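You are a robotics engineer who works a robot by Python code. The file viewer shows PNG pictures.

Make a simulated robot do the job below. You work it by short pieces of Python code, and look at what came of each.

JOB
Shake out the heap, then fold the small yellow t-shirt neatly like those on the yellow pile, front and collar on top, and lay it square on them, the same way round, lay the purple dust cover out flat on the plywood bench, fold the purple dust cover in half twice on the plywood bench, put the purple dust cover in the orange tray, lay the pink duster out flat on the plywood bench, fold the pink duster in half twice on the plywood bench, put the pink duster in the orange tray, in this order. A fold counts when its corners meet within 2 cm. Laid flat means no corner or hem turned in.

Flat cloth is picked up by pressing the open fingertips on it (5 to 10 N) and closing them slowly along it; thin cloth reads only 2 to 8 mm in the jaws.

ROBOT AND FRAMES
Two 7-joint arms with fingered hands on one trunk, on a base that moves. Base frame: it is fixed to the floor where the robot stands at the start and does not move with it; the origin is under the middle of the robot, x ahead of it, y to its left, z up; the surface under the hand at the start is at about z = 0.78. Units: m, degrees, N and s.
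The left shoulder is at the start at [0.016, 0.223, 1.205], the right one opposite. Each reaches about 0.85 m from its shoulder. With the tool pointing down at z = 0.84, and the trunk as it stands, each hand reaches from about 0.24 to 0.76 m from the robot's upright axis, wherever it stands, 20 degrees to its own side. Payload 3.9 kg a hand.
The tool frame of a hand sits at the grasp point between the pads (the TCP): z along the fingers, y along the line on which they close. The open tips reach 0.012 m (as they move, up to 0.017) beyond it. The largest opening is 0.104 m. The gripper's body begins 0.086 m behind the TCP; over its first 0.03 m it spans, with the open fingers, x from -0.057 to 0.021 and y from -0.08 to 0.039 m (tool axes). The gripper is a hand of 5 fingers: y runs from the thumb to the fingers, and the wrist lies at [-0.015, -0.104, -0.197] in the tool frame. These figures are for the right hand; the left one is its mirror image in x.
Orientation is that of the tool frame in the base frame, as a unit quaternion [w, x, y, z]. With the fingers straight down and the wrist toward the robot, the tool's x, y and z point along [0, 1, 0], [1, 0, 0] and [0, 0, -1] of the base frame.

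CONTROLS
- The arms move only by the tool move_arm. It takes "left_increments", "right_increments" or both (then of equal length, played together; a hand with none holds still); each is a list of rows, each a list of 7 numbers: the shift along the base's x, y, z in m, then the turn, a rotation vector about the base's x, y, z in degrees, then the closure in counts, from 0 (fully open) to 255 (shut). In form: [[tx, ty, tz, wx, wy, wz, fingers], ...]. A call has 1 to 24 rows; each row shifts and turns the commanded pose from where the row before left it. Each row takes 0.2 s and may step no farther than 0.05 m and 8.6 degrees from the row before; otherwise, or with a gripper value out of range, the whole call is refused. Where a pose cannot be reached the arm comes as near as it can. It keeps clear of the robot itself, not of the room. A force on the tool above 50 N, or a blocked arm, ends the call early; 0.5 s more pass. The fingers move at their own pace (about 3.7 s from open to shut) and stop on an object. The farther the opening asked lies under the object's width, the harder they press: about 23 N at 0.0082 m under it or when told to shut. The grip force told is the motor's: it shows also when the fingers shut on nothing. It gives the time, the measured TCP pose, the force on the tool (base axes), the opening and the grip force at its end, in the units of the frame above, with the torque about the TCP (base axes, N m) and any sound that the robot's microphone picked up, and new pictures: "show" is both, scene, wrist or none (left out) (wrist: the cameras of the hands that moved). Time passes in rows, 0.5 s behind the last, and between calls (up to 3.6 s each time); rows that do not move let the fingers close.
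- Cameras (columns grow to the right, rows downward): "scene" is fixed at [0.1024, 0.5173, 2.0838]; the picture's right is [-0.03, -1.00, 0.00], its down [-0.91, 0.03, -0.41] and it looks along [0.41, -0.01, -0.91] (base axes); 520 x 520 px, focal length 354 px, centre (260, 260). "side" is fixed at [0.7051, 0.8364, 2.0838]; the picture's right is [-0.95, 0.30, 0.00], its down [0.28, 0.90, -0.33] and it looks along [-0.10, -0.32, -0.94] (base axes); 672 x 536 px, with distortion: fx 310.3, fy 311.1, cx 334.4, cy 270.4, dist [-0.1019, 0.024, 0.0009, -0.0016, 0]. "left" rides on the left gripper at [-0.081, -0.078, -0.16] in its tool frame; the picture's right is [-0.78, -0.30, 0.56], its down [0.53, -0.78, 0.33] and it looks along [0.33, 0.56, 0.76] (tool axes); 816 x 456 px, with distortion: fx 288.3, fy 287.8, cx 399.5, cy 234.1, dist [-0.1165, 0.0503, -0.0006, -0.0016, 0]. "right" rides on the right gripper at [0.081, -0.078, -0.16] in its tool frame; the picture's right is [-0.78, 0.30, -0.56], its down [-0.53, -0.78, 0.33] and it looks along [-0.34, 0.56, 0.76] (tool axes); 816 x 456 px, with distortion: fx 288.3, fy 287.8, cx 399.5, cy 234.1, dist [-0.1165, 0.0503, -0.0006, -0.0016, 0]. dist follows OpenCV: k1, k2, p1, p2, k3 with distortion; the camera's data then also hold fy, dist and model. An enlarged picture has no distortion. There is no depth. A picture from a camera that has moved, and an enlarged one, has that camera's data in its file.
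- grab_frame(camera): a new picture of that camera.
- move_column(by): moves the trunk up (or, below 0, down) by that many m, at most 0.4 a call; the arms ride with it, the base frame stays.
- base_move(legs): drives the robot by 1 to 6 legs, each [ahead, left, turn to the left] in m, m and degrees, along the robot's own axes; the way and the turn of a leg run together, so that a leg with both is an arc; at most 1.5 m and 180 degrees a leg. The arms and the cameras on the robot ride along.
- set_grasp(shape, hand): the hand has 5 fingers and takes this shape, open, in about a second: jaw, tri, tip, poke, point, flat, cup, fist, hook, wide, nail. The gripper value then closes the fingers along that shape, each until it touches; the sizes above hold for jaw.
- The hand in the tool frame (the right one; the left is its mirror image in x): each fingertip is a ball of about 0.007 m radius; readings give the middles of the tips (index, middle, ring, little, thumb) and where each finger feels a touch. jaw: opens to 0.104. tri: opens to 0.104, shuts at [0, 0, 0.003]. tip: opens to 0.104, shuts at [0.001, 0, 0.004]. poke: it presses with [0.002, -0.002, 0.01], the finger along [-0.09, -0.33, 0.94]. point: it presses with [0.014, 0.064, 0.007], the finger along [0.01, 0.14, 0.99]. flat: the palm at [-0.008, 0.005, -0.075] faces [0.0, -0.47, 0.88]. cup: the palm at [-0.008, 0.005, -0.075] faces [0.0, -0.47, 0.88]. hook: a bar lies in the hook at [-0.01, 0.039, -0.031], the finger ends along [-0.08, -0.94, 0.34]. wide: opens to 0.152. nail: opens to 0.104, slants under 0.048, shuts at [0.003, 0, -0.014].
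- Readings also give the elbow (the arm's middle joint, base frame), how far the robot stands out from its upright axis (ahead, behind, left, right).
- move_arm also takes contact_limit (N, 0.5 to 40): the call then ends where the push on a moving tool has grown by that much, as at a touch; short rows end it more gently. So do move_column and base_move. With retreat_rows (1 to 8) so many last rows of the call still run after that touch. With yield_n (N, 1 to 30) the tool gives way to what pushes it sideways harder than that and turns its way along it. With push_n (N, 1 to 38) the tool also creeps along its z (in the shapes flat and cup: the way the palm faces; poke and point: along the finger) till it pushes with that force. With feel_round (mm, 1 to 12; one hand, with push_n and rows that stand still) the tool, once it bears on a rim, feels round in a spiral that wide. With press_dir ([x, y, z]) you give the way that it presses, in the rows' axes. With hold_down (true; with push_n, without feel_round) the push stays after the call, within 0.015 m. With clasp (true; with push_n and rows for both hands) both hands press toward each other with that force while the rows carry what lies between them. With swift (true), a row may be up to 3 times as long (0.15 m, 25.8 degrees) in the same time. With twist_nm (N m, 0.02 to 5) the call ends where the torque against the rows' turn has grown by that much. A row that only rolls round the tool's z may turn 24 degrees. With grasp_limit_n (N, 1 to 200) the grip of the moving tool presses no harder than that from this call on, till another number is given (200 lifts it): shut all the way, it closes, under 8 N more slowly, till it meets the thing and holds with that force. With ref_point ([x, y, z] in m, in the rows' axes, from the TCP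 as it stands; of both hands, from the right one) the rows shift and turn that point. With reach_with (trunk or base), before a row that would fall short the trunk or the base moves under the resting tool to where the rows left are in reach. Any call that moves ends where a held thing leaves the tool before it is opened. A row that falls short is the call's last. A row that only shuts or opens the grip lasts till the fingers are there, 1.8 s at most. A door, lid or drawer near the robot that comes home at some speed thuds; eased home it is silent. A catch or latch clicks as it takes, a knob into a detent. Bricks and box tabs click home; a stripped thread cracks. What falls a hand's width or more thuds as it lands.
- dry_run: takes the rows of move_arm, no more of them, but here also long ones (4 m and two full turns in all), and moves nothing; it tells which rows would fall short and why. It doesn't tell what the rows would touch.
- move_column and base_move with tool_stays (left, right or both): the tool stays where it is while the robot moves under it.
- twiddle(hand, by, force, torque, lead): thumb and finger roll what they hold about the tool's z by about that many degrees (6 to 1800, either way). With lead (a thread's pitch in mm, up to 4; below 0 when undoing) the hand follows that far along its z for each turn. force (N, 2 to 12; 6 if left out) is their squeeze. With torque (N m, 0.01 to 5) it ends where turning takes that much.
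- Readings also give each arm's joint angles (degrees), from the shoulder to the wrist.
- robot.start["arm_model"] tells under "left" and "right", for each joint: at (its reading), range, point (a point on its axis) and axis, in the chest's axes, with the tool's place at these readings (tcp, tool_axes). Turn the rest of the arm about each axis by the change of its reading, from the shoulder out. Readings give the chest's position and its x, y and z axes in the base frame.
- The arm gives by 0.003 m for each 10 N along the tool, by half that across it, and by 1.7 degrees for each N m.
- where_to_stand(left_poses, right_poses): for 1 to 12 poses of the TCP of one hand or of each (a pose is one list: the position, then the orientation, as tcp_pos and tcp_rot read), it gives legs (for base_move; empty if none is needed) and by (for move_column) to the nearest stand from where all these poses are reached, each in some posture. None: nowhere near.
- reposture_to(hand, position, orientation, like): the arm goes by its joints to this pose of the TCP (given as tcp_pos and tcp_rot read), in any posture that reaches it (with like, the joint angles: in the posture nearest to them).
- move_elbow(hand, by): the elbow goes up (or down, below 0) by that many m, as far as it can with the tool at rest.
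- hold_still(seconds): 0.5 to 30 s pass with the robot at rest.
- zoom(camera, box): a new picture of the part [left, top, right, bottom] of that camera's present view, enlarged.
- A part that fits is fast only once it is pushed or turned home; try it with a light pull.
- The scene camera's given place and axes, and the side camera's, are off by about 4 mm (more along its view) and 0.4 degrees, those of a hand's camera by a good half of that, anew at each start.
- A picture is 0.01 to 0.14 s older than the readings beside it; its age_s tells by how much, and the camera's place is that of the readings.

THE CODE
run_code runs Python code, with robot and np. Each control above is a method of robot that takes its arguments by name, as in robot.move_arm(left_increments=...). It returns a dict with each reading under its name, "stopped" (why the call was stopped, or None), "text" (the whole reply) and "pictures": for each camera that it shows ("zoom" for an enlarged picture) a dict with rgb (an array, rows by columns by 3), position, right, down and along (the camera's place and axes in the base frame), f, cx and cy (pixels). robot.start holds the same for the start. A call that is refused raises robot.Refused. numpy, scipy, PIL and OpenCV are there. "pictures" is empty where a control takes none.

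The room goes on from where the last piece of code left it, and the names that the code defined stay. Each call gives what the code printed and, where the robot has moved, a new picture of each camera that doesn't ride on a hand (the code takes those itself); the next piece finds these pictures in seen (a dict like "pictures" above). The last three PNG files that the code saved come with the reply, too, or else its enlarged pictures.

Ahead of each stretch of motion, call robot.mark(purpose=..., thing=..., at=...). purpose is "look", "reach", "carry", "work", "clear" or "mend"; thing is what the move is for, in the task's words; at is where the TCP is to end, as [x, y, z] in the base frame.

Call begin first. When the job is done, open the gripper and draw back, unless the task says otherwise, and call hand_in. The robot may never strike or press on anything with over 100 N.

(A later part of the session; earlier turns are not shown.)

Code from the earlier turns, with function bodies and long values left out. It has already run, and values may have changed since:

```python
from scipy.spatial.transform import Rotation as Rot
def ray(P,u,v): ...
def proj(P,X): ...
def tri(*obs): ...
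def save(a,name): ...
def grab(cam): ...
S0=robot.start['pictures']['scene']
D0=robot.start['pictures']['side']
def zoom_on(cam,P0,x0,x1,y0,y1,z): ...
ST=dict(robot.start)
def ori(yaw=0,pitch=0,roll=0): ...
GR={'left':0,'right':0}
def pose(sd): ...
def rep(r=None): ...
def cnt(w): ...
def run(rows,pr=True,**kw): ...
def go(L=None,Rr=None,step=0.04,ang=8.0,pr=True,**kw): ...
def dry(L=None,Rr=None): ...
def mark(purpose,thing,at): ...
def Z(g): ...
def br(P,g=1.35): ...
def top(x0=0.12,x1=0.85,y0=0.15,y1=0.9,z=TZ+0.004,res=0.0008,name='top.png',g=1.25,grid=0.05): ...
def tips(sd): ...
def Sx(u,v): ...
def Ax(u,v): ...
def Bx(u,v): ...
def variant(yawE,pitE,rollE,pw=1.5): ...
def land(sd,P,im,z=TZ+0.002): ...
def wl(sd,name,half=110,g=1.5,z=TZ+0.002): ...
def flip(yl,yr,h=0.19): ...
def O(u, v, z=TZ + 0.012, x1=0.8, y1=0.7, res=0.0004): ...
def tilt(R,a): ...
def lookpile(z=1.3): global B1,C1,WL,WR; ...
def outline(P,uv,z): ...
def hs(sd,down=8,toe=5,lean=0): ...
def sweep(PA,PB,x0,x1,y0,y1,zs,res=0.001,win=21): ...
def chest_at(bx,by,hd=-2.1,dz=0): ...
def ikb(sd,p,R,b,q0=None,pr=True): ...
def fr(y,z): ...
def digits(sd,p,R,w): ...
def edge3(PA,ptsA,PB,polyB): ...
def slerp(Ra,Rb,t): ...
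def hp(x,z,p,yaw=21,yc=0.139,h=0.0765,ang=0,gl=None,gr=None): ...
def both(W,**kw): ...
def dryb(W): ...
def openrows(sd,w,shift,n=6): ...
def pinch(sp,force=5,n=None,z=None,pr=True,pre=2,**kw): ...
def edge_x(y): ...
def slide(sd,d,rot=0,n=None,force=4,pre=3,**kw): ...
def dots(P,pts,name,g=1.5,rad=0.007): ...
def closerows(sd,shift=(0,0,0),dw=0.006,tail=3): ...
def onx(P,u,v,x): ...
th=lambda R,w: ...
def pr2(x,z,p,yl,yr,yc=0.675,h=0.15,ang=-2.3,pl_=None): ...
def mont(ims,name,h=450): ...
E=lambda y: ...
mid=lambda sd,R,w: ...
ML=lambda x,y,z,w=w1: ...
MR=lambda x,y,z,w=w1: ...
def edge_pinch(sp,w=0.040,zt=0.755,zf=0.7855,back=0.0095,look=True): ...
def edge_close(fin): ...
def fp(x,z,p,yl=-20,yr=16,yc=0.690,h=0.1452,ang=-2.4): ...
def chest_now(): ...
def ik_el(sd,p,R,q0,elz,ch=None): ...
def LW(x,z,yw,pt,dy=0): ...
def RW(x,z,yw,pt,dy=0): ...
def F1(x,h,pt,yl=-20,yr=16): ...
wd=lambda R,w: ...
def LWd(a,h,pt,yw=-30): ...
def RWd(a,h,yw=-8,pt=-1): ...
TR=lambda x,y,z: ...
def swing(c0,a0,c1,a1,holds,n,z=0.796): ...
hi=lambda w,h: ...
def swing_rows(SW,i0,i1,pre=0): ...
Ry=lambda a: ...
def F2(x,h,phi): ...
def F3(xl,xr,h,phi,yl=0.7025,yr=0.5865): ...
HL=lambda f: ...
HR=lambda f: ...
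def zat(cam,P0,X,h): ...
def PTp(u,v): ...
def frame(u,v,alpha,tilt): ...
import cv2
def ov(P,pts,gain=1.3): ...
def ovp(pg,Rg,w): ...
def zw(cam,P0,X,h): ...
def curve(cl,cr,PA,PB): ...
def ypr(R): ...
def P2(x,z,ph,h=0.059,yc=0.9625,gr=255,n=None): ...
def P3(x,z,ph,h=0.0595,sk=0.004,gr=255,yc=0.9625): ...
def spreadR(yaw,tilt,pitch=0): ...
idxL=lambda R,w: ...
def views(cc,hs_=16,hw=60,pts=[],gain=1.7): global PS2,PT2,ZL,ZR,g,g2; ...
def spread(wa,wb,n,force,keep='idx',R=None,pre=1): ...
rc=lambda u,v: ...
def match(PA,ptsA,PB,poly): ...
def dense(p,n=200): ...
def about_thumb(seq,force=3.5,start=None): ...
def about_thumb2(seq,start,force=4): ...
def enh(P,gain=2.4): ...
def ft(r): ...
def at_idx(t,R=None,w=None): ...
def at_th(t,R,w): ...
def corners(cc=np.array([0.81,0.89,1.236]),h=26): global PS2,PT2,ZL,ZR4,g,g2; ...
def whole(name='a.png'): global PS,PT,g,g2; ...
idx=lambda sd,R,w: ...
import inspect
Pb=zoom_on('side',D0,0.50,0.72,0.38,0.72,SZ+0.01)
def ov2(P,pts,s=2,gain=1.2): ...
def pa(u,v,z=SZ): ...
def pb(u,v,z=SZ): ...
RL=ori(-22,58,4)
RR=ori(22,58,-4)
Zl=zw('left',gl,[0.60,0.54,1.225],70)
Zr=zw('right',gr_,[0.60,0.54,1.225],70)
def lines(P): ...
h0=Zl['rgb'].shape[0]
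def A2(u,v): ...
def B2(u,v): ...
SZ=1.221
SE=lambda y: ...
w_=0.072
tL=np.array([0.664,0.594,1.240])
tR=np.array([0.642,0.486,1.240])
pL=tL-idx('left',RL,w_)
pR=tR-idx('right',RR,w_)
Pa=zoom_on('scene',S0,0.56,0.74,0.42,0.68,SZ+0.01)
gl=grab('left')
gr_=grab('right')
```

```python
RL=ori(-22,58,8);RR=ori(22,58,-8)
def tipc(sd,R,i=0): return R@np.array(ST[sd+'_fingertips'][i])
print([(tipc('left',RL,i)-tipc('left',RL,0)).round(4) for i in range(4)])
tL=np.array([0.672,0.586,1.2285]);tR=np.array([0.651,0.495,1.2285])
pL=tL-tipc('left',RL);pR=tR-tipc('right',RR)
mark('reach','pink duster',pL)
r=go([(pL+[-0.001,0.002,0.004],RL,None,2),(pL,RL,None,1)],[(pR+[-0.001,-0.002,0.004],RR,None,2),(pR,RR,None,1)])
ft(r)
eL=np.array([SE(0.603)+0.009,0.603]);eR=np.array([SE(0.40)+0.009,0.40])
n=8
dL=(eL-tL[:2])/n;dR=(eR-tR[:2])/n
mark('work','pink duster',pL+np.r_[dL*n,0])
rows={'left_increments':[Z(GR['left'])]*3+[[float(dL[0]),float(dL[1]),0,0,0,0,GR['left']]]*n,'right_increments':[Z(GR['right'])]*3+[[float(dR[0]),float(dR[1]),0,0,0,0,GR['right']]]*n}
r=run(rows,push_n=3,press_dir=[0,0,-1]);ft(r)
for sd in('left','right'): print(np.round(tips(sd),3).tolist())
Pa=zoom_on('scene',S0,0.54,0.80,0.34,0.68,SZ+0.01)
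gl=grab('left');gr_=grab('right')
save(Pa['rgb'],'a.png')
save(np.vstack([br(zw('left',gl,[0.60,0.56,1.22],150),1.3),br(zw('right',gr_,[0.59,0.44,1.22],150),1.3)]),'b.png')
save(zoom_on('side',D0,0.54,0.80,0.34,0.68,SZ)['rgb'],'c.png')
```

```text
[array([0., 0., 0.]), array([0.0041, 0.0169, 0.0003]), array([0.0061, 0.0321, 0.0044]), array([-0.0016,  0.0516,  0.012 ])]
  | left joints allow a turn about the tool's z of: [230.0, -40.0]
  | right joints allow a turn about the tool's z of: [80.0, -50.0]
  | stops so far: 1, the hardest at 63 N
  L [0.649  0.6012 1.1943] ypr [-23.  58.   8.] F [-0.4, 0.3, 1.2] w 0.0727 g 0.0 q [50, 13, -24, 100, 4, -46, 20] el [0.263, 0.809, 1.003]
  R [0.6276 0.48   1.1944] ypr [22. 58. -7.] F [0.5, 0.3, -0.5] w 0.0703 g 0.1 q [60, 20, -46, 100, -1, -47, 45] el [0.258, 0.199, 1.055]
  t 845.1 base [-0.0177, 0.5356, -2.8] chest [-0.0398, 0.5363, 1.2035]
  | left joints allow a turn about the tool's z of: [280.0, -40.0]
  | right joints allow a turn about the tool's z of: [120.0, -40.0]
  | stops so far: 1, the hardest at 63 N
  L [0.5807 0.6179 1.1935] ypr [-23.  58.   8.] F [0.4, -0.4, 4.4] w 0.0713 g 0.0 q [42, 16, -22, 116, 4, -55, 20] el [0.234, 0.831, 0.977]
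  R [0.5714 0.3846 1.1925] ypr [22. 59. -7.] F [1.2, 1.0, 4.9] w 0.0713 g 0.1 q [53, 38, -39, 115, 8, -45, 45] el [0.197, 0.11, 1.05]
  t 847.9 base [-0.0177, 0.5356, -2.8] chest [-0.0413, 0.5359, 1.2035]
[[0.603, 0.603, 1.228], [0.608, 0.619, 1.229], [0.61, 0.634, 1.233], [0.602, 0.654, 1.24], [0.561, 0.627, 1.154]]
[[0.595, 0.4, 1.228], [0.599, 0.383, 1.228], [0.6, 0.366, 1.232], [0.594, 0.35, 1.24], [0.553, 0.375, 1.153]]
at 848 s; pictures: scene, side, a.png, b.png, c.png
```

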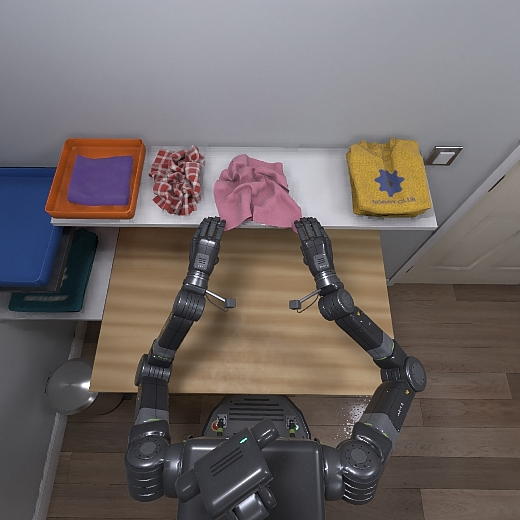

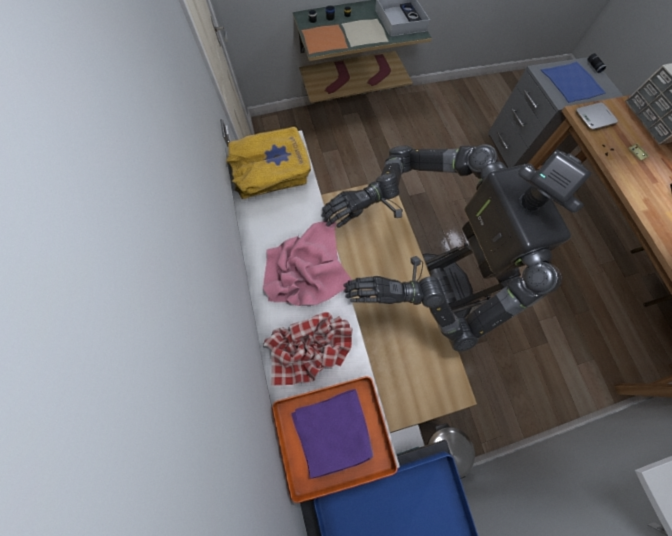

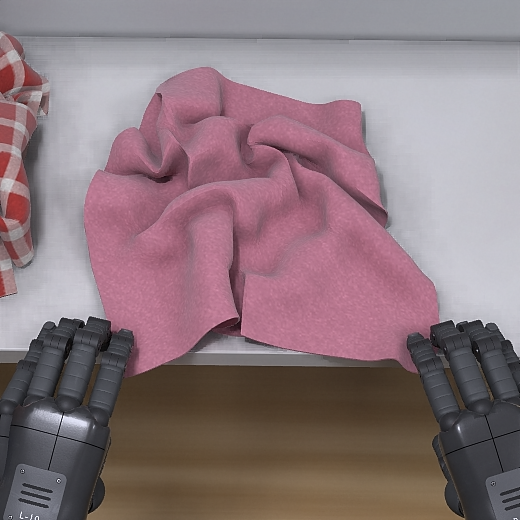

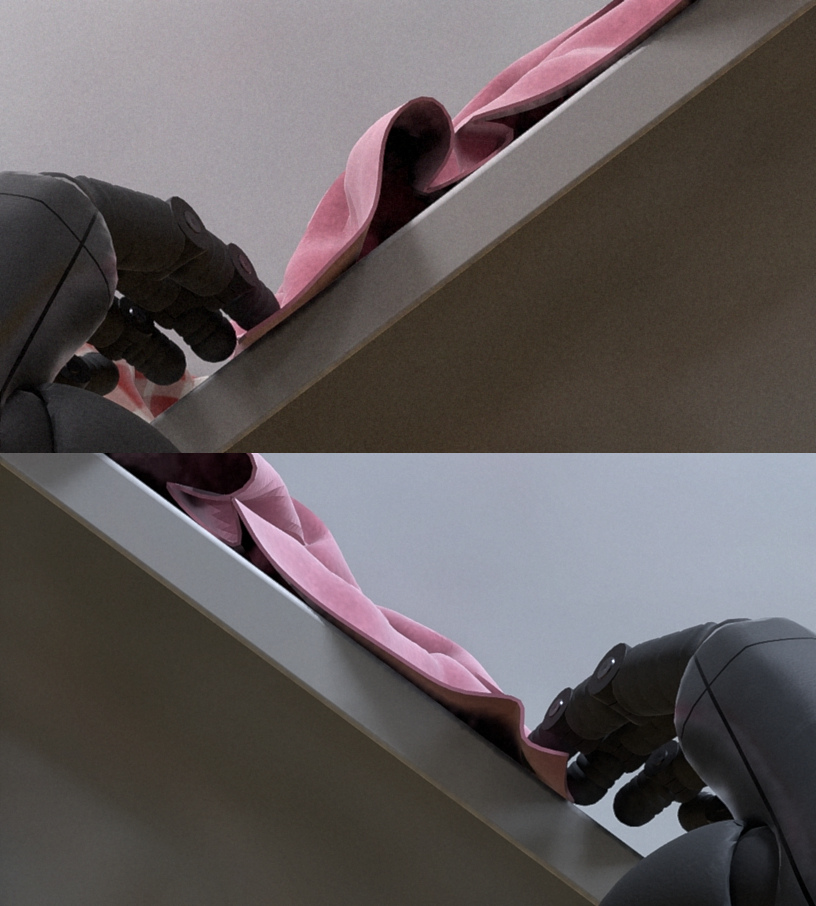

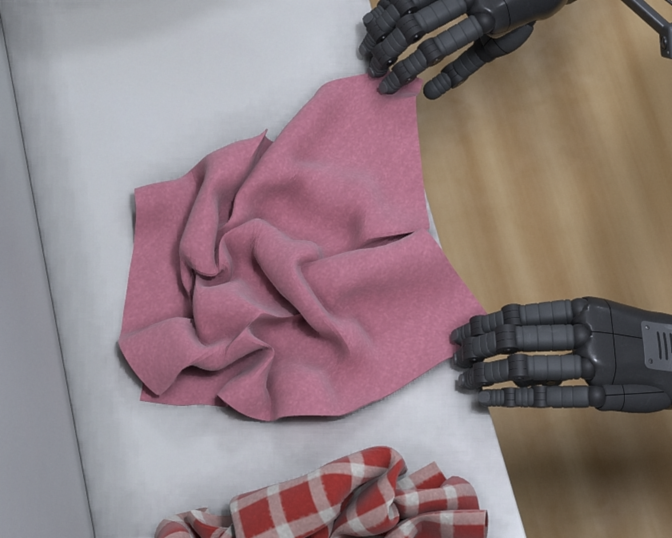

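```python
A1=zat('scene',S0,[0.59,0.595,1.223],20);A2_=zat('scene',S0,[0.585,0.405,1.223],20)
B1=zat('side',D0,[0.59,0.595,1.223],20);B2_=zat('side',D0,[0.585,0.405,1.223],20)
def grid(P,xs,ys,z=1.2225,gain=1.3):
    im=np.clip(P['rgb']*gain,0,255).astype(np.uint8).copy()
    for x in xs:
        for y in ys:
            u,v=proj(P,[x,y,z]);cv2.circle(im,(int(round(u)),int(round(v))),1 if (round(x*100)%5 or round(y*100)%5) else 4,(0,255,0),-1)
    return im
xs=np.arange(0.55,0.641,0.01)
mont([grid(A1,xs,np.arange(0.55,0.651,0.01)),grid(A2_,xs,np.arange(0.35,0.451,0.01))],'a.png',h=520)
mont([grid(B1,xs,np.arange(0.55,0.651,0.01)),grid(B2_,xs,np.arange(0.35,0.451,0.01))],'b.png',h=520)
Zl=zw('left',gl,[0.585,0.595,1.222],70);Zr=zw('right',gr_,[0.58,0.40,1.222],70)
save(np.vstack([br(Zl,1.6),br(Zr,1.6)]),'c.png')
```

```text
at 848 s; pictures: a.png, b.png, c.png
```

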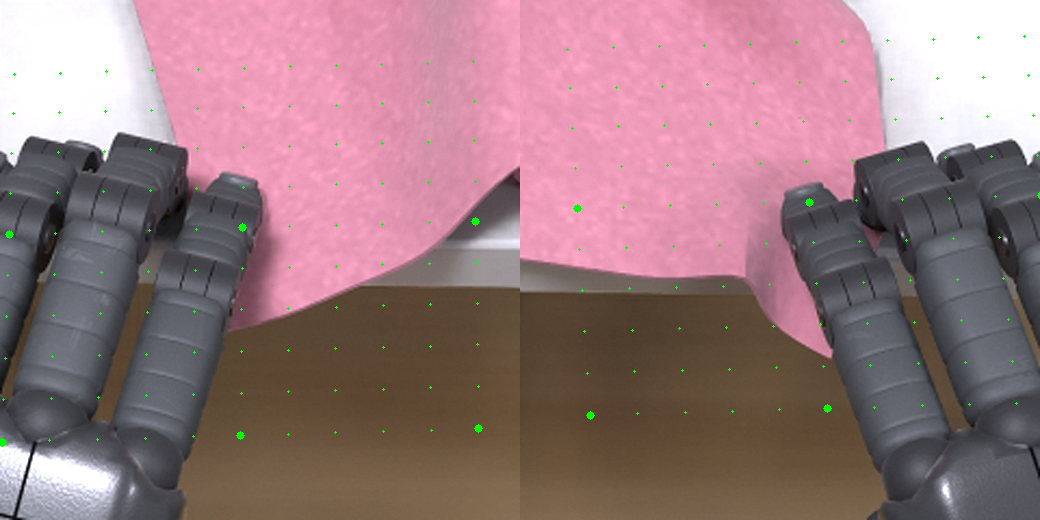

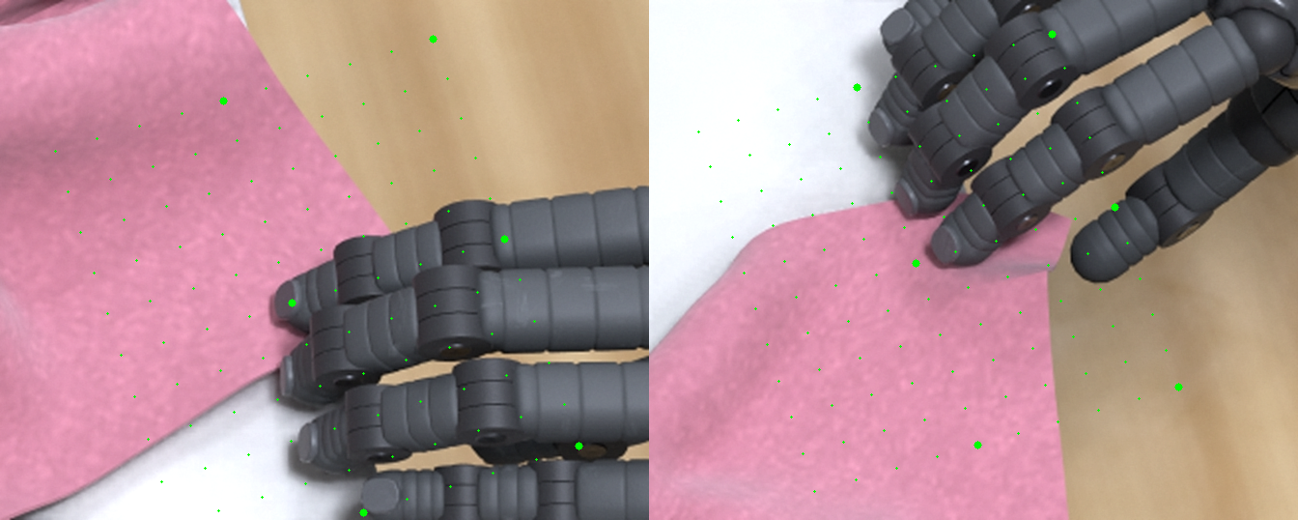

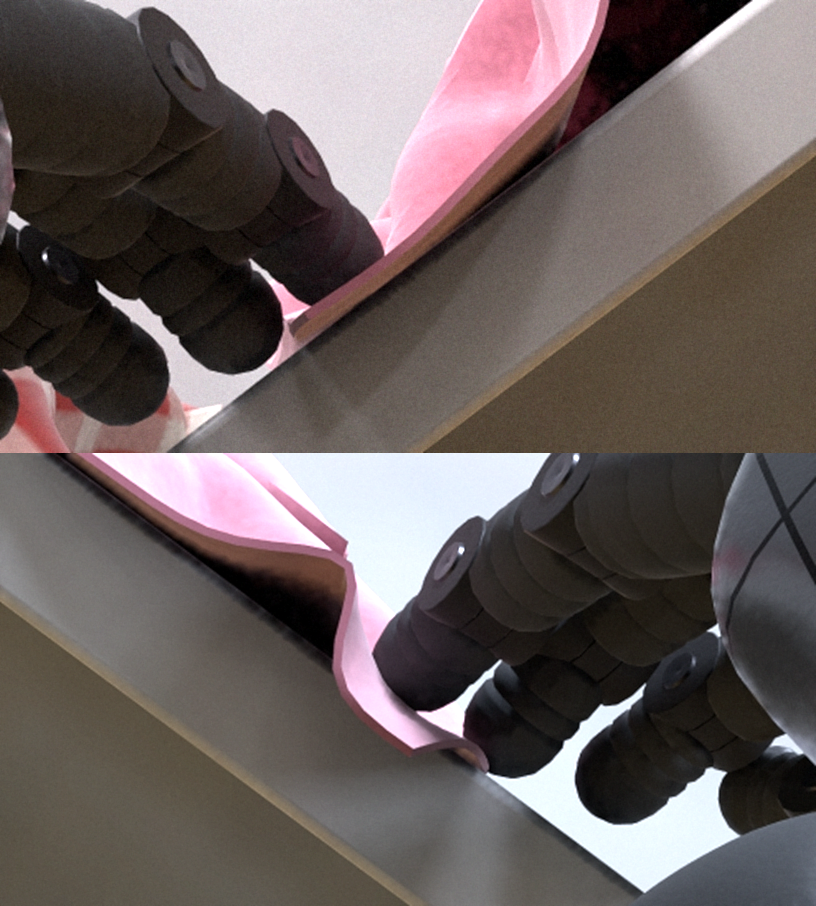

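```python
def tip_rows(sd,d,dyaw,n,i=0,pre=0):
    p,R=pose(sd);v=np.array(ST[sd+'_fingertips'][i]);t0=p+R@v;rows=[Z(GR[sd])]*pre;prev=p
    for k in range(1,n+1):
        Rk=Rot.from_euler('z',dyaw*k/n,degrees=True).as_matrix()@R
        q=t0+np.r_[d,0]*k/n-Rk@v;s=q-prev;prev=q
        rows.append([float(s[0]),float(s[1]),0,0,0,dyaw/n,GR[sd]])
    return rows
rows={'left_increments':tip_rows('left',[-0.005,0.004],-10,5,pre=1),'right_increments':tip_rows('right',[-0.0065,-0.04],24,5,pre=1)}
print('\n'.join(l for l in robot.dry_run(**rows)['text'].split('\n') if 'fingertips at' not in l))
mark('work','pink duster',pose('right')[0]+np.sum(rows['right_increments'],0)[:3])
r=run(rows,push_n=3,press_dir=[0,0,-1]);ft(r)
for sd in('left','right'): print(np.round(tips(sd),3).tolist())
A1=zat('scene',S0,[0.59,0.595,1.223],22);A2_=zat('scene',S0,[0.585,0.37,1.223],22)
B1=zat('side',D0,[0.59,0.595,1.223],22);B2_=zat('side',D0,[0.585,0.37,1.223],22)
mont([grid(A1,xs,np.arange(0.55,0.651,0.01)),grid(A2_,xs,np.arange(0.30,0.451,0.01))],'a.png',h=520)
mont([grid(B1,xs,np.arange(0.55,0.651,0.01)),grid(B2_,xs,np.arange(0.30,0.451,0.01))],'b.png',h=520)
gl=grab('left');gr_=grab('right')
Zl=zw('left',gl,[0.585,0.59,1.222],90);Zr=zw('right',gr_,[0.58,0.37,1.222],90)
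save(np.vstack([br(Zl,1.6),br(Zr,1.6)]),'c.png')
```

```text
every row is in reach
  | left joints allow a turn about the tool's z of: [280.0, -60.0]
  | right joints allow a turn about the tool's z of: [0.0, -290.0]
  | stops so far: 1, the hardest at 63 N
  L [0.5776 0.6248 1.1953] ypr [-33.  58.   9.] F [-0.2, -0.3, 2.6] w 0.0713 g 0.1 q [43, 25, -21, 115, 22, -46, 16] el [0.229, 0.88, 0.994]
  R [0.5729 0.3335 1.1914] ypr [46. 59. -7.] F [-0.2, -0.3, 1.4] w 0.0715 g 0.0 q [96, 61, -95, 99, 57, 9, 31] el [0.15, 0.026, 1.215]
  t 850.1 base [-0.0178, 0.5356, -2.8] chest [-0.0418, 0.535, 1.2034]
[[0.596, 0.607, 1.228], [0.605, 0.621, 1.231], [0.609, 0.636, 1.235], [0.605, 0.656, 1.242], [0.56, 0.637, 1.155]]
[[0.589, 0.357, 1.227], [0.599, 0.344, 1.227], [0.607, 0.328, 1.231], [0.607, 0.311, 1.239], [0.559, 0.317, 1.152]]
at 850 s; pictures: scene, side, a.png, b.png, c.png
```

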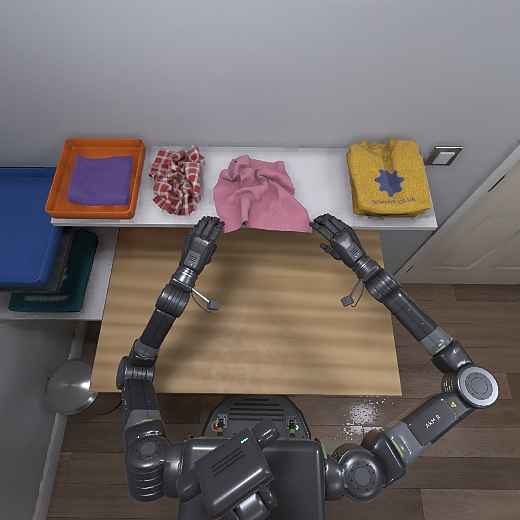

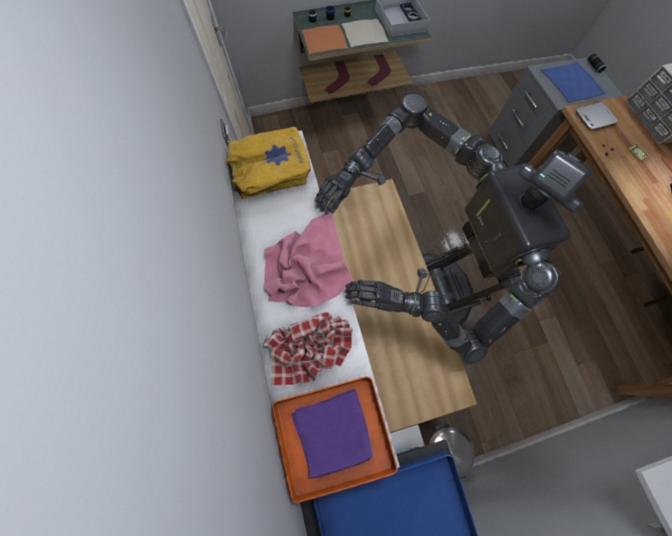

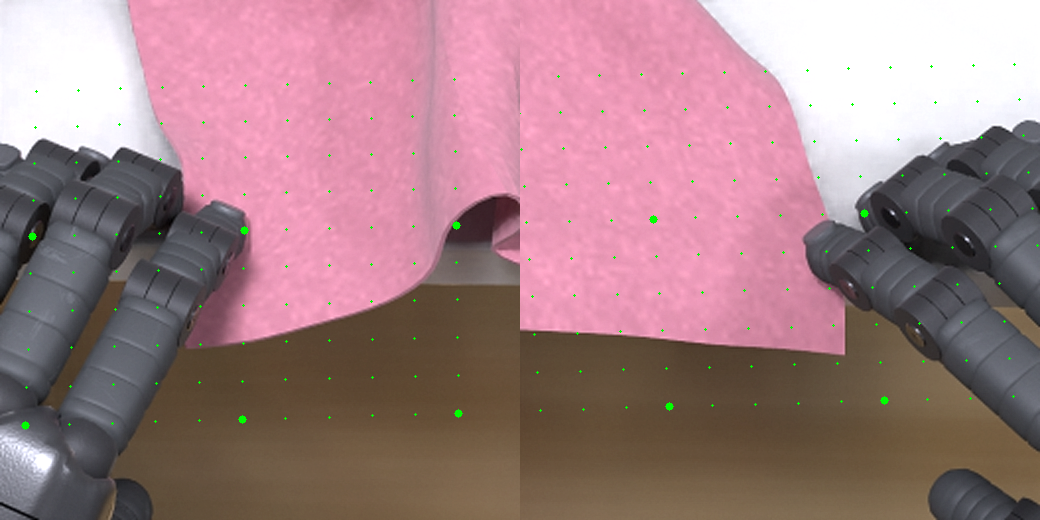

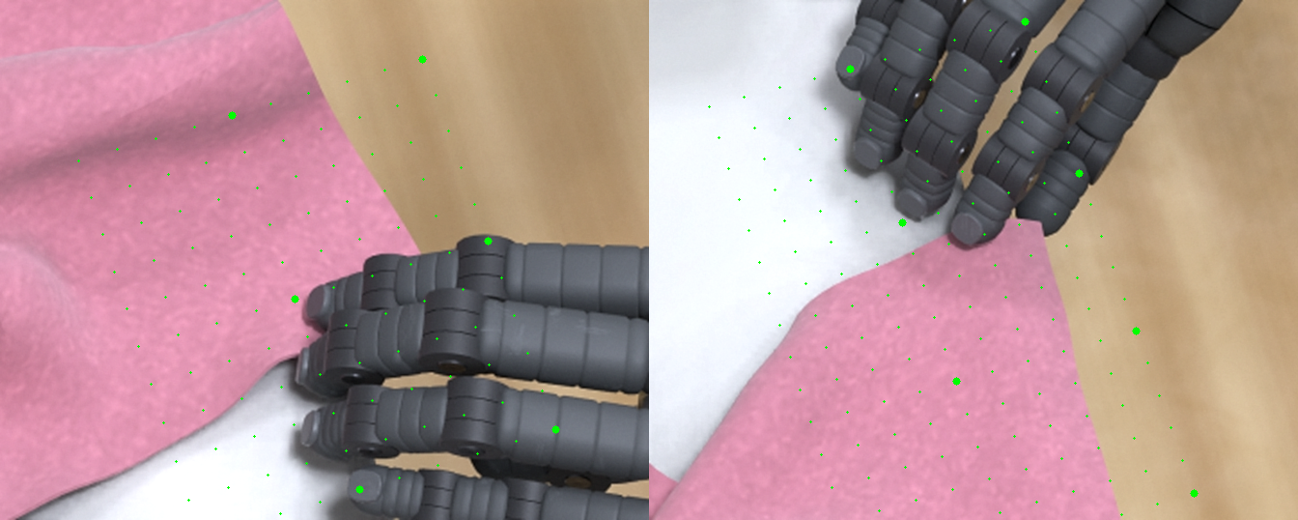

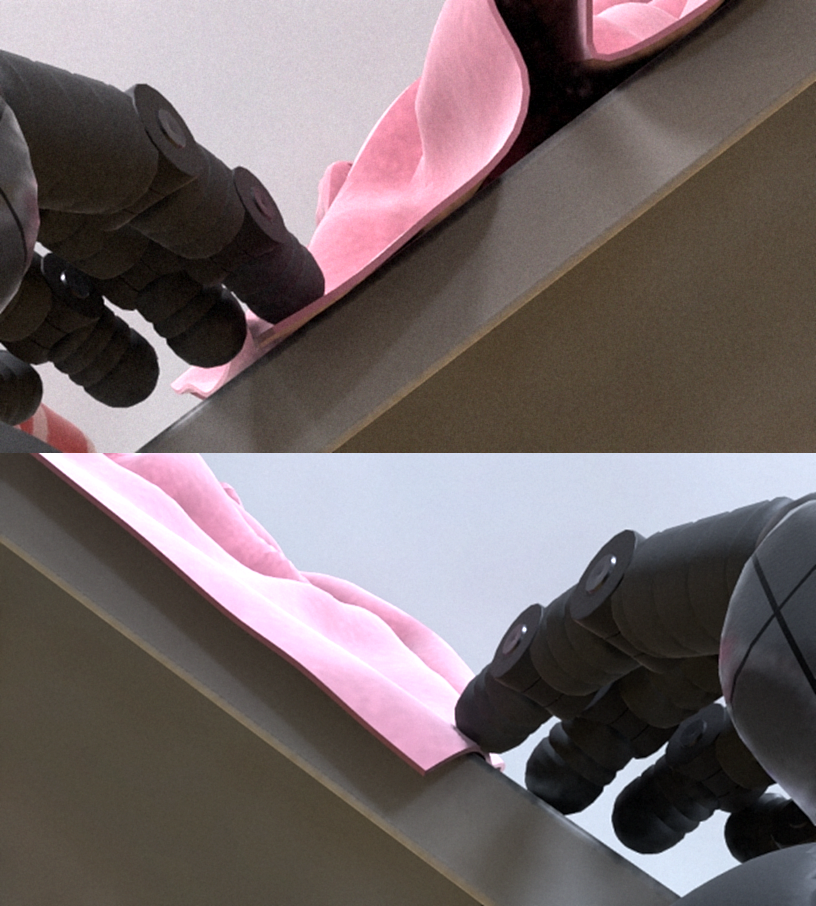

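```python
RL=ori(-24,58);RR=ori(22,58)
w_=0.04
preR=np.array([SE(0.38)-0.0095,0.380,SZ-0.03])-th(RR,w_);preL=np.array([SE(0.59)-0.0095,0.591,SZ-0.03])-th(RL,w_)
print(preL,preR)
b=(-0.0178,0.5356,-2.8,0)
p0,R0=pose('right');q=np.array(ST['right_joint angles'])
for t in np.linspace(0,1,7):
    q=ikb('right',p0*(1-t)+preR*t,slerp(R0,RR,t),b,q0=q)
q=ikb('right',p0,R0,b,q0=[53,38,-39,115,8,-45,45])
dry([(preL,RL,None)],[(preR,RR,None)])
```

```text
[0.5961 0.5862 1.2155] [0.5876 0.3844 1.2155]
r [0.573 0.334 1.191] [92, 61, -90, 99, 50, 7, 37] err 0.0 0.0 el [0.15 0.02 1.2 ] wr [0.41 0.18 1.21]
r [0.575 0.342 1.195] [80, 59, -74, 101, 51, -2, 31] err 0.0 0.0 el [0.16 0.03 1.17] wr [0.4  0.2  1.21]
r [0.578 0.35  1.199] [69, 55, -58, 103, 46, -12, 30] err 0.0 0.0 el [0.17 0.04 1.14] wr [0.4  0.22 1.21]
r [0.58  0.359 1.203] [63, 51, -49, 105, 40, -20, 32] err 0.0 0.0 el [0.18 0.06 1.11] wr [0.4  0.23 1.22]
r [0.583 0.367 1.207] [60, 47, -44, 106, 34, -27, 35] err 0.0 0.0 el [0.19 0.07 1.09] wr [0.39 0.25 1.22]
r [0.585 0.376 1.211] [58, 42, -41, 108, 28, -33, 37] err 0.0 0.0 el [0.2  0.09 1.08] wr [0.39 0.27 1.23]
r [0.588 0.384 1.215] [58, 39, -39, 109, 23, -39, 39] err 0.0 0.0 el [0.21 0.1  1.07] wr [0.39 0.29 1.23]
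r [0.573 0.334 1.191] [91, 61, -89, 99, 47, 7, 40] err 0.0 0.0 el [0.15 0.02 1.2 ] wr [0.41 0.18 1.21]
every row is in reach
at 850 s; pictures: scene, side
```

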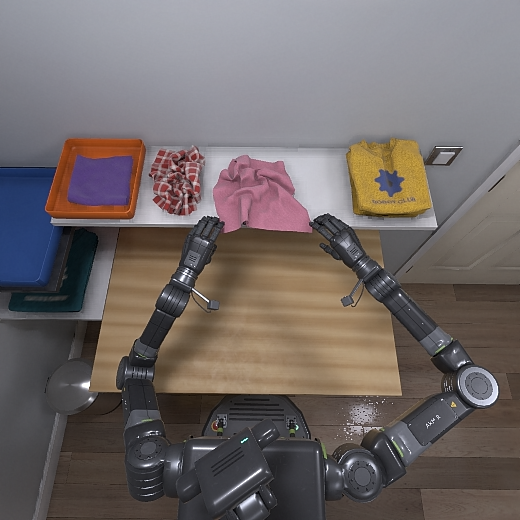

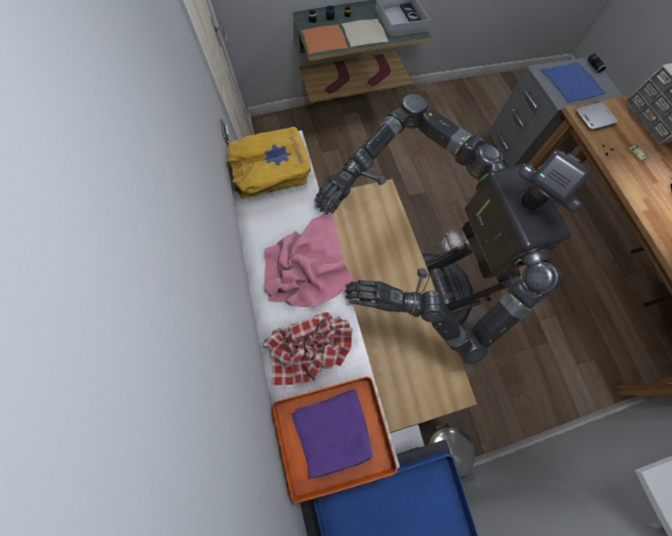

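```python
mark('reach','pink duster',preR)
pl_,Rl_=pose('left');pr_,Rr_=pose('right')
r=go([(pl_+[0.001,0,0.009],Rl_,None,1),(preL,RL,cnt(w_),7)],[(pr_+[0.001,0,0.009],Rr_,None,1),(preR,RR,cnt(w_),7)]);ft(r)
for sd in('left','right'): print(np.round(tips(sd),3).tolist())
gl=grab('left');gr_=grab('right')
Zl=zw('left',gl,[0.585,0.59,1.215],90);Zr=zw('right',gr_,[0.58,0.38,1.215],90)
save(np.vstack([br(Zl,1.6),br(Zr,1.6)]),'c.png')
A1=zat('scene',S0,[0.59,0.595,1.223],22);A2_=zat('scene',S0,[0.585,0.37,1.223],22)
mont([grid(A1,xs,np.arange(0.55,0.651,0.01)),grid(A2_,xs,np.arange(0.30,0.451,0.01))],'a.png',h=520)
mont([S0['rgb'][360:460,310:420],grab('scene')['rgb'][360:460,310:420]],'b.png',h=300)
```

```text
| left joints allow a turn about the tool's z of: [220.0, -50.0]
  | right joints allow a turn about the tool's z of: [130.0, -30.0]
  | stops so far: 1, the hardest at 63 N
  L [0.5967 0.5869 1.2145] ypr [-63.  -3.   2.] F [-0.8, 0.1, 0.3] w 0.0406 g 0.0 q [49, 16, -23, 110, 16, -52, 20] el [0.257, 0.831, 1.003]
  R [0.589  0.3858 1.2137] ypr [-17.  -3.   2.] F [0.2, 0.1, -0.6] w 0.0391 g 0.1 q [59, 40, -40, 109, 23, -38, 40] el [0.206, 0.101, 1.078]
  t 852.5 base [-0.0178, 0.5356, -2.8] chest [-0.0402, 0.5356, 1.2039]
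[[0.611, 0.574, 1.235], [0.617, 0.589, 1.235], [0.621, 0.606, 1.237], [0.619, 0.623, 1.245], [0.585, 0.592, 1.189]]
[[0.603, 0.398, 1.234], [0.609, 0.381, 1.234], [0.613, 0.365, 1.238], [0.609, 0.349, 1.245], [0.577, 0.381, 1.19]]
at 852 s; pictures: scene, side, c.png, a.png, b.png
```

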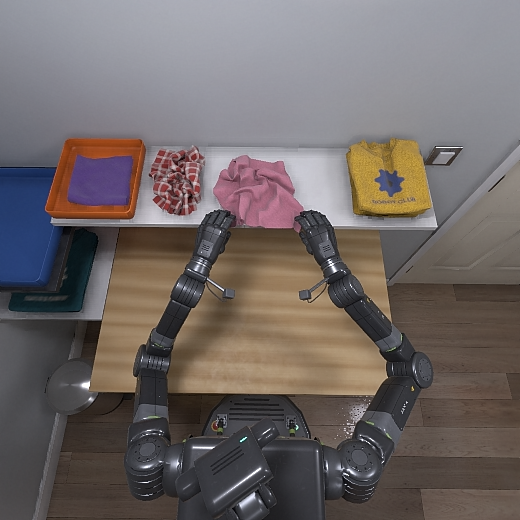

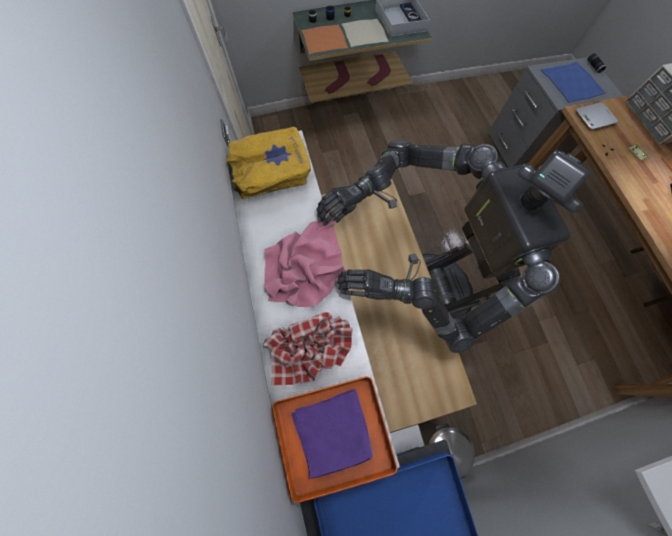

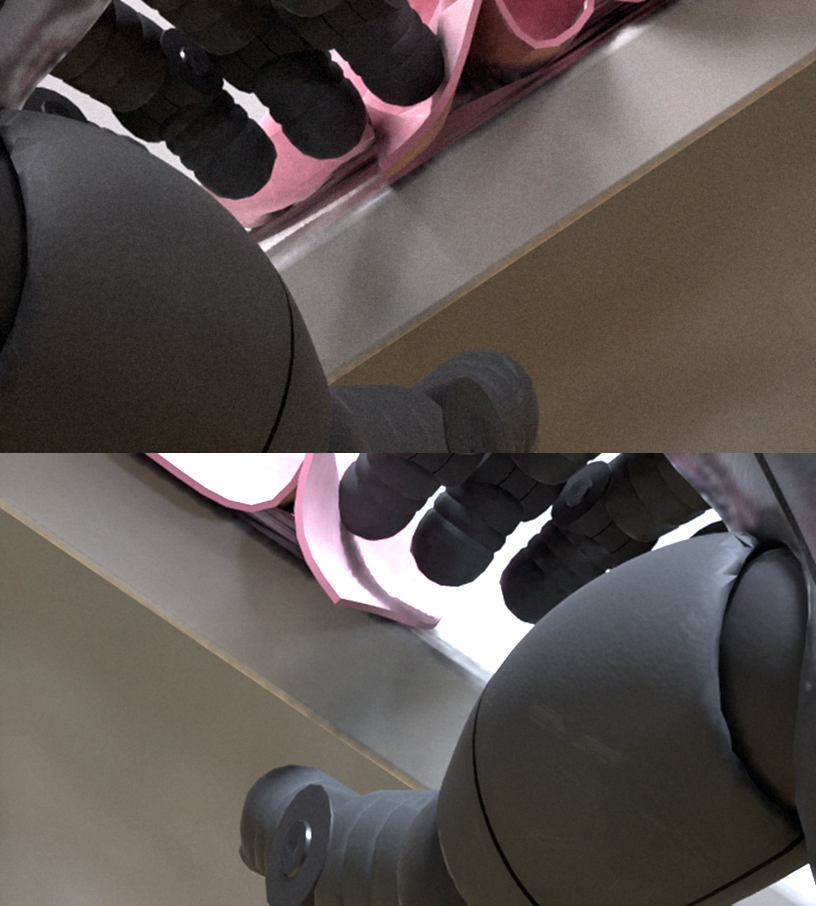

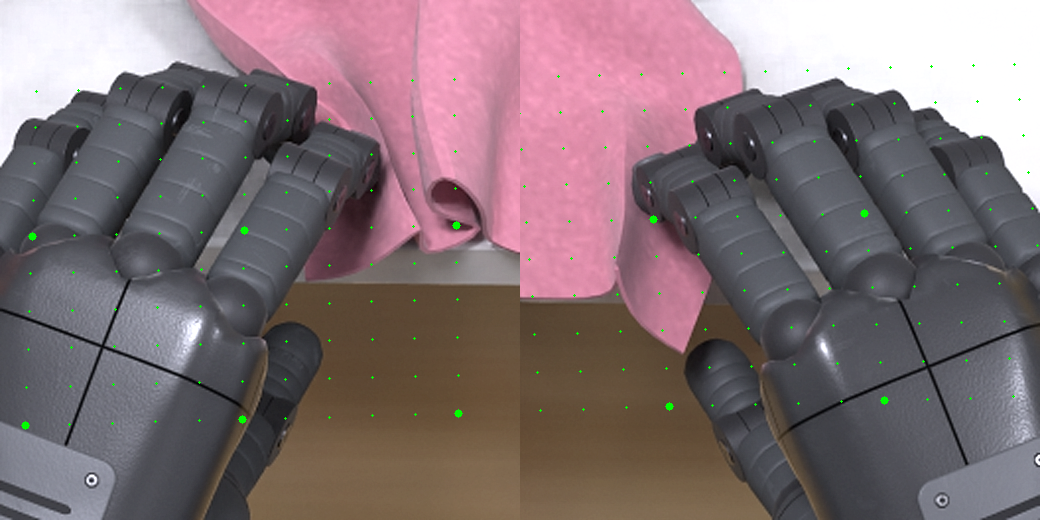

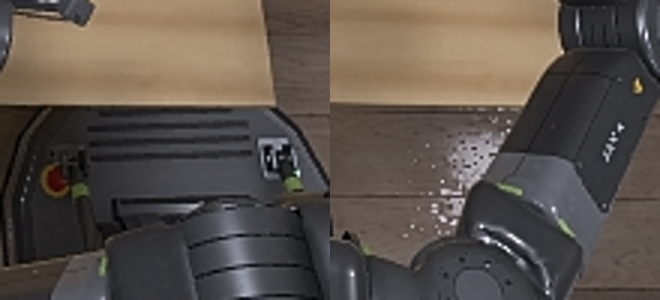

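```python
R0=np.array([[0,1,0],[1,0,0],[0,0,-1.]]).T
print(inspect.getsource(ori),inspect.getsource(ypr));rep()
B1=zat('side',D0,[0.60,0.58,1.223],24);B2_=zat('side',D0,[0.595,0.40,1.223],24)
mont([grid(B1,xs,np.arange(0.53,0.651,0.01)),grid(B2_,xs,np.arange(0.33,0.451,0.01))],'b.png',h=520)
Zl=zw('left',gl,[0.60,0.56,1.23],130);Zr=zw('right',gr_,[0.59,0.42,1.23],130)
save(np.vstack([br(Zl,1.4),br(Zr,1.2)]),'c.png')
Ps=top(0.52,0.87,0.32,0.70,z=SZ+0.002,res=0.0005,name='a.png',g=1.1)
```

```text
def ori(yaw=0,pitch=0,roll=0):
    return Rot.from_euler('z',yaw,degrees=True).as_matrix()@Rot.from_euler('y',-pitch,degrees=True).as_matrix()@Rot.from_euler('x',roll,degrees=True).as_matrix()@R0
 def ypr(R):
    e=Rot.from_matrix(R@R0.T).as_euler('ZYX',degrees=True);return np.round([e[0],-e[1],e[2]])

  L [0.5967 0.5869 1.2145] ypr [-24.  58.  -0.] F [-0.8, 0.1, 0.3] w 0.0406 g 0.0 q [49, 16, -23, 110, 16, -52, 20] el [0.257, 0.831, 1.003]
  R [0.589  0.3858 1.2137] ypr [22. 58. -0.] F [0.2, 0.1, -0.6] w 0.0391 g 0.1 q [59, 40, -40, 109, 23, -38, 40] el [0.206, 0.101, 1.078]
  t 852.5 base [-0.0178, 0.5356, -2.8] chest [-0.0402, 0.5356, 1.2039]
at 852 s; pictures: b.png, c.png, a.png
```

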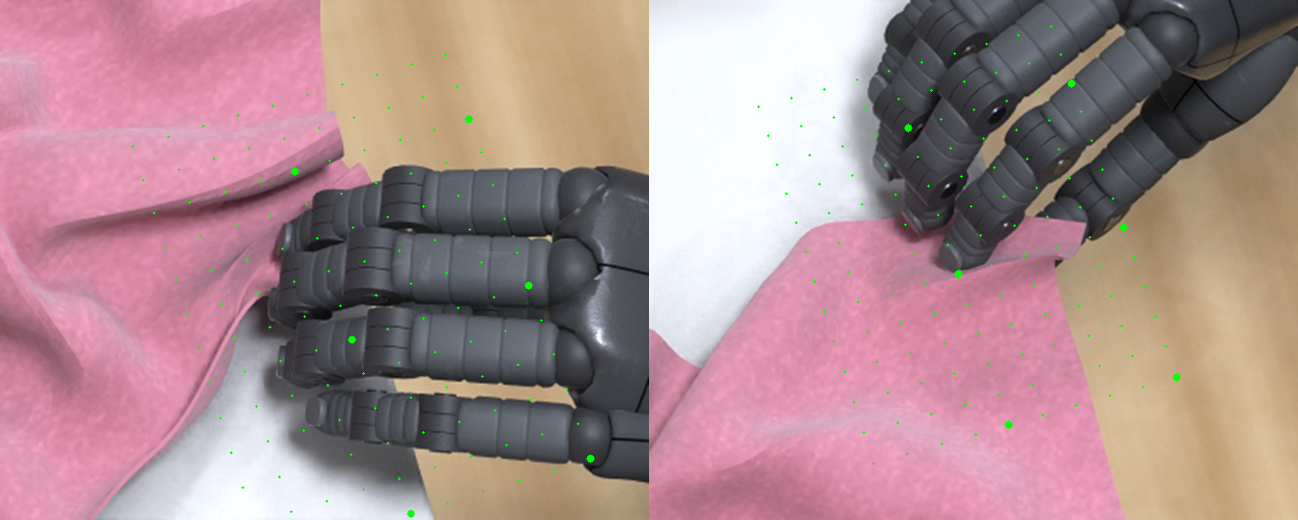

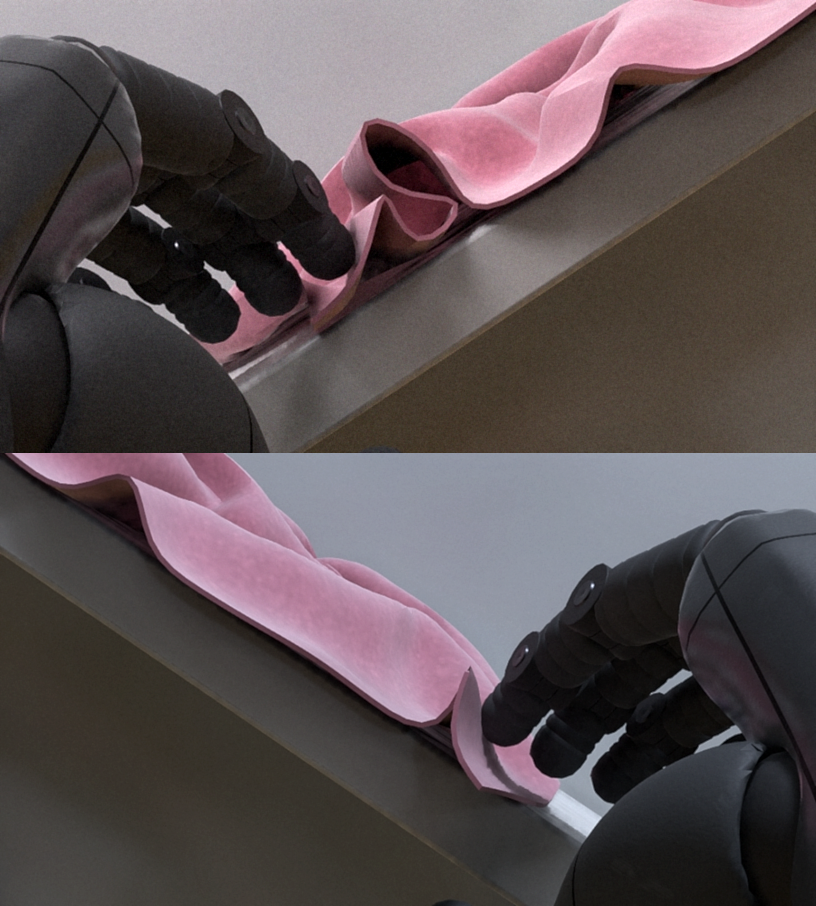

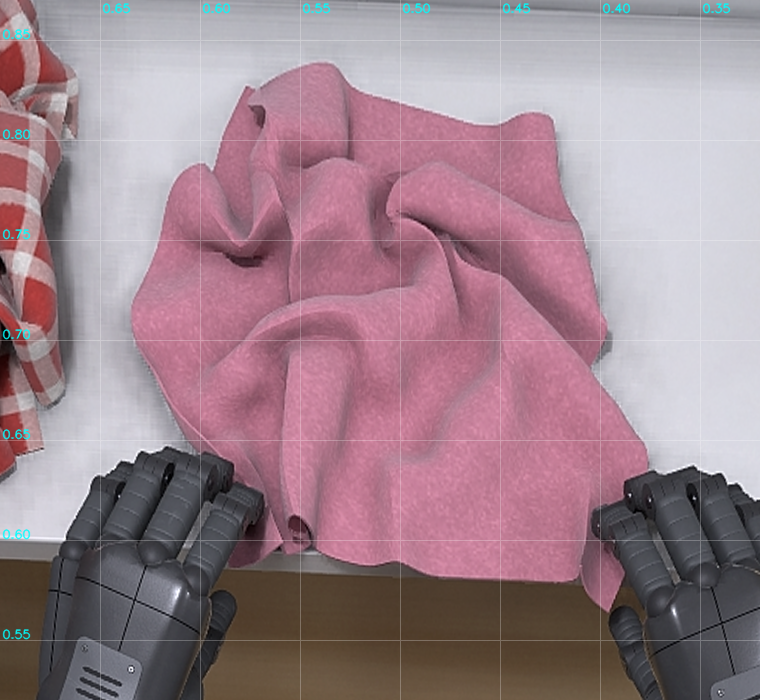

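```python
mark('mend','pink duster',pose('left')[0]+[-0.014,0.032,0])
gL,gR=GR['left'],GR['right']
r=run({'left_increments':[[0,0.001,-0.0035,0,0,0,gL]]*2,'right_increments':[[0,-0.001,-0.003,0,0,0,gR]]*2},pr=False);ft(r)
tl=np.array(tips('left')[0]);tr=np.array(tips('right')[0])
rows={'left_increments':tip_rows('left',np.array([0.5975,0.607])-tl[:2],0,5,pre=2),'right_increments':tip_rows('right',np.array([0.595,0.368])-tr[:2],0,5,pre=2)}
r=run(rows,push_n=3,press_dir=[0,0,-1]);ft(r)
for sd in('left','right'): print(np.round(tips(sd),3).tolist())
def look2(yl=0.595,yr=0.37):
    global gl,gr_,Zl,Zr,A1,A2_,B1,B2_
    A1=zat('scene',S0,[0.59,yl,1.223],22);A2_=zat('scene',S0,[0.585,yr,1.223],22)
    B1=zat('side',D0,[0.59,yl,1.223],22);B2_=zat('side',D0,[0.585,yr,1.223],22)
    mont([grid(A1,xs,np.arange(0.55,0.651,0.01)),grid(A2_,xs,np.arange(0.30,0.451,0.01))],'a.png',h=520)
    mont([grid(B1,xs,np.arange(0.55,0.651,0.01)),grid(B2_,xs,np.arange(0.30,0.451,0.01))],'b.png',h=520)
    gl=grab('left');gr_=grab('right')
    Zl=zw('left',gl,[0.585,yl-0.005,1.222],90);Zr=zw('right',gr_,[0.58,yr,1.222],90)
    save(np.vstack([br(Zl,1.5),br(Zr,1.3)]),'c.png')
look2()
```

```text
| left joints allow a turn about the tool's z of: [230.0, -60.0]
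  | right joints allow a turn about the tool's z of: [130.0, -20.0]
  | stops so far: 1, the hardest at 63 N
  L [0.582  0.6211 1.2074] ypr [-24.  58.  -0.] F [-1.8, -0.4, 3.0] w 0.0413 g 0.0 q [45, 22, -20, 114, 20, -51, 19] el [0.239, 0.862, 0.996]
  R [0.5796 0.3578 1.2063] ypr [23. 58. -0.] F [0.4, 1.1, 3.9] w 0.0396 g 0.1 q [56, 45, -39, 110, 25, -34, 40] el [0.183, 0.079, 1.079]
  t 856.0 base [-0.0178, 0.5356, -2.8] chest [-0.0415, 0.5359, 1.2039]
[[0.595, 0.608, 1.227], [0.602, 0.624, 1.228], [0.606, 0.64, 1.23], [0.604, 0.657, 1.238], [0.571, 0.626, 1.182]]
[[0.594, 0.371, 1.228], [0.6, 0.353, 1.227], [0.604, 0.337, 1.23], [0.6, 0.321, 1.238], [0.568, 0.353, 1.181]]
at 856 s; pictures: scene, side, a.png, b.png, c.png
```

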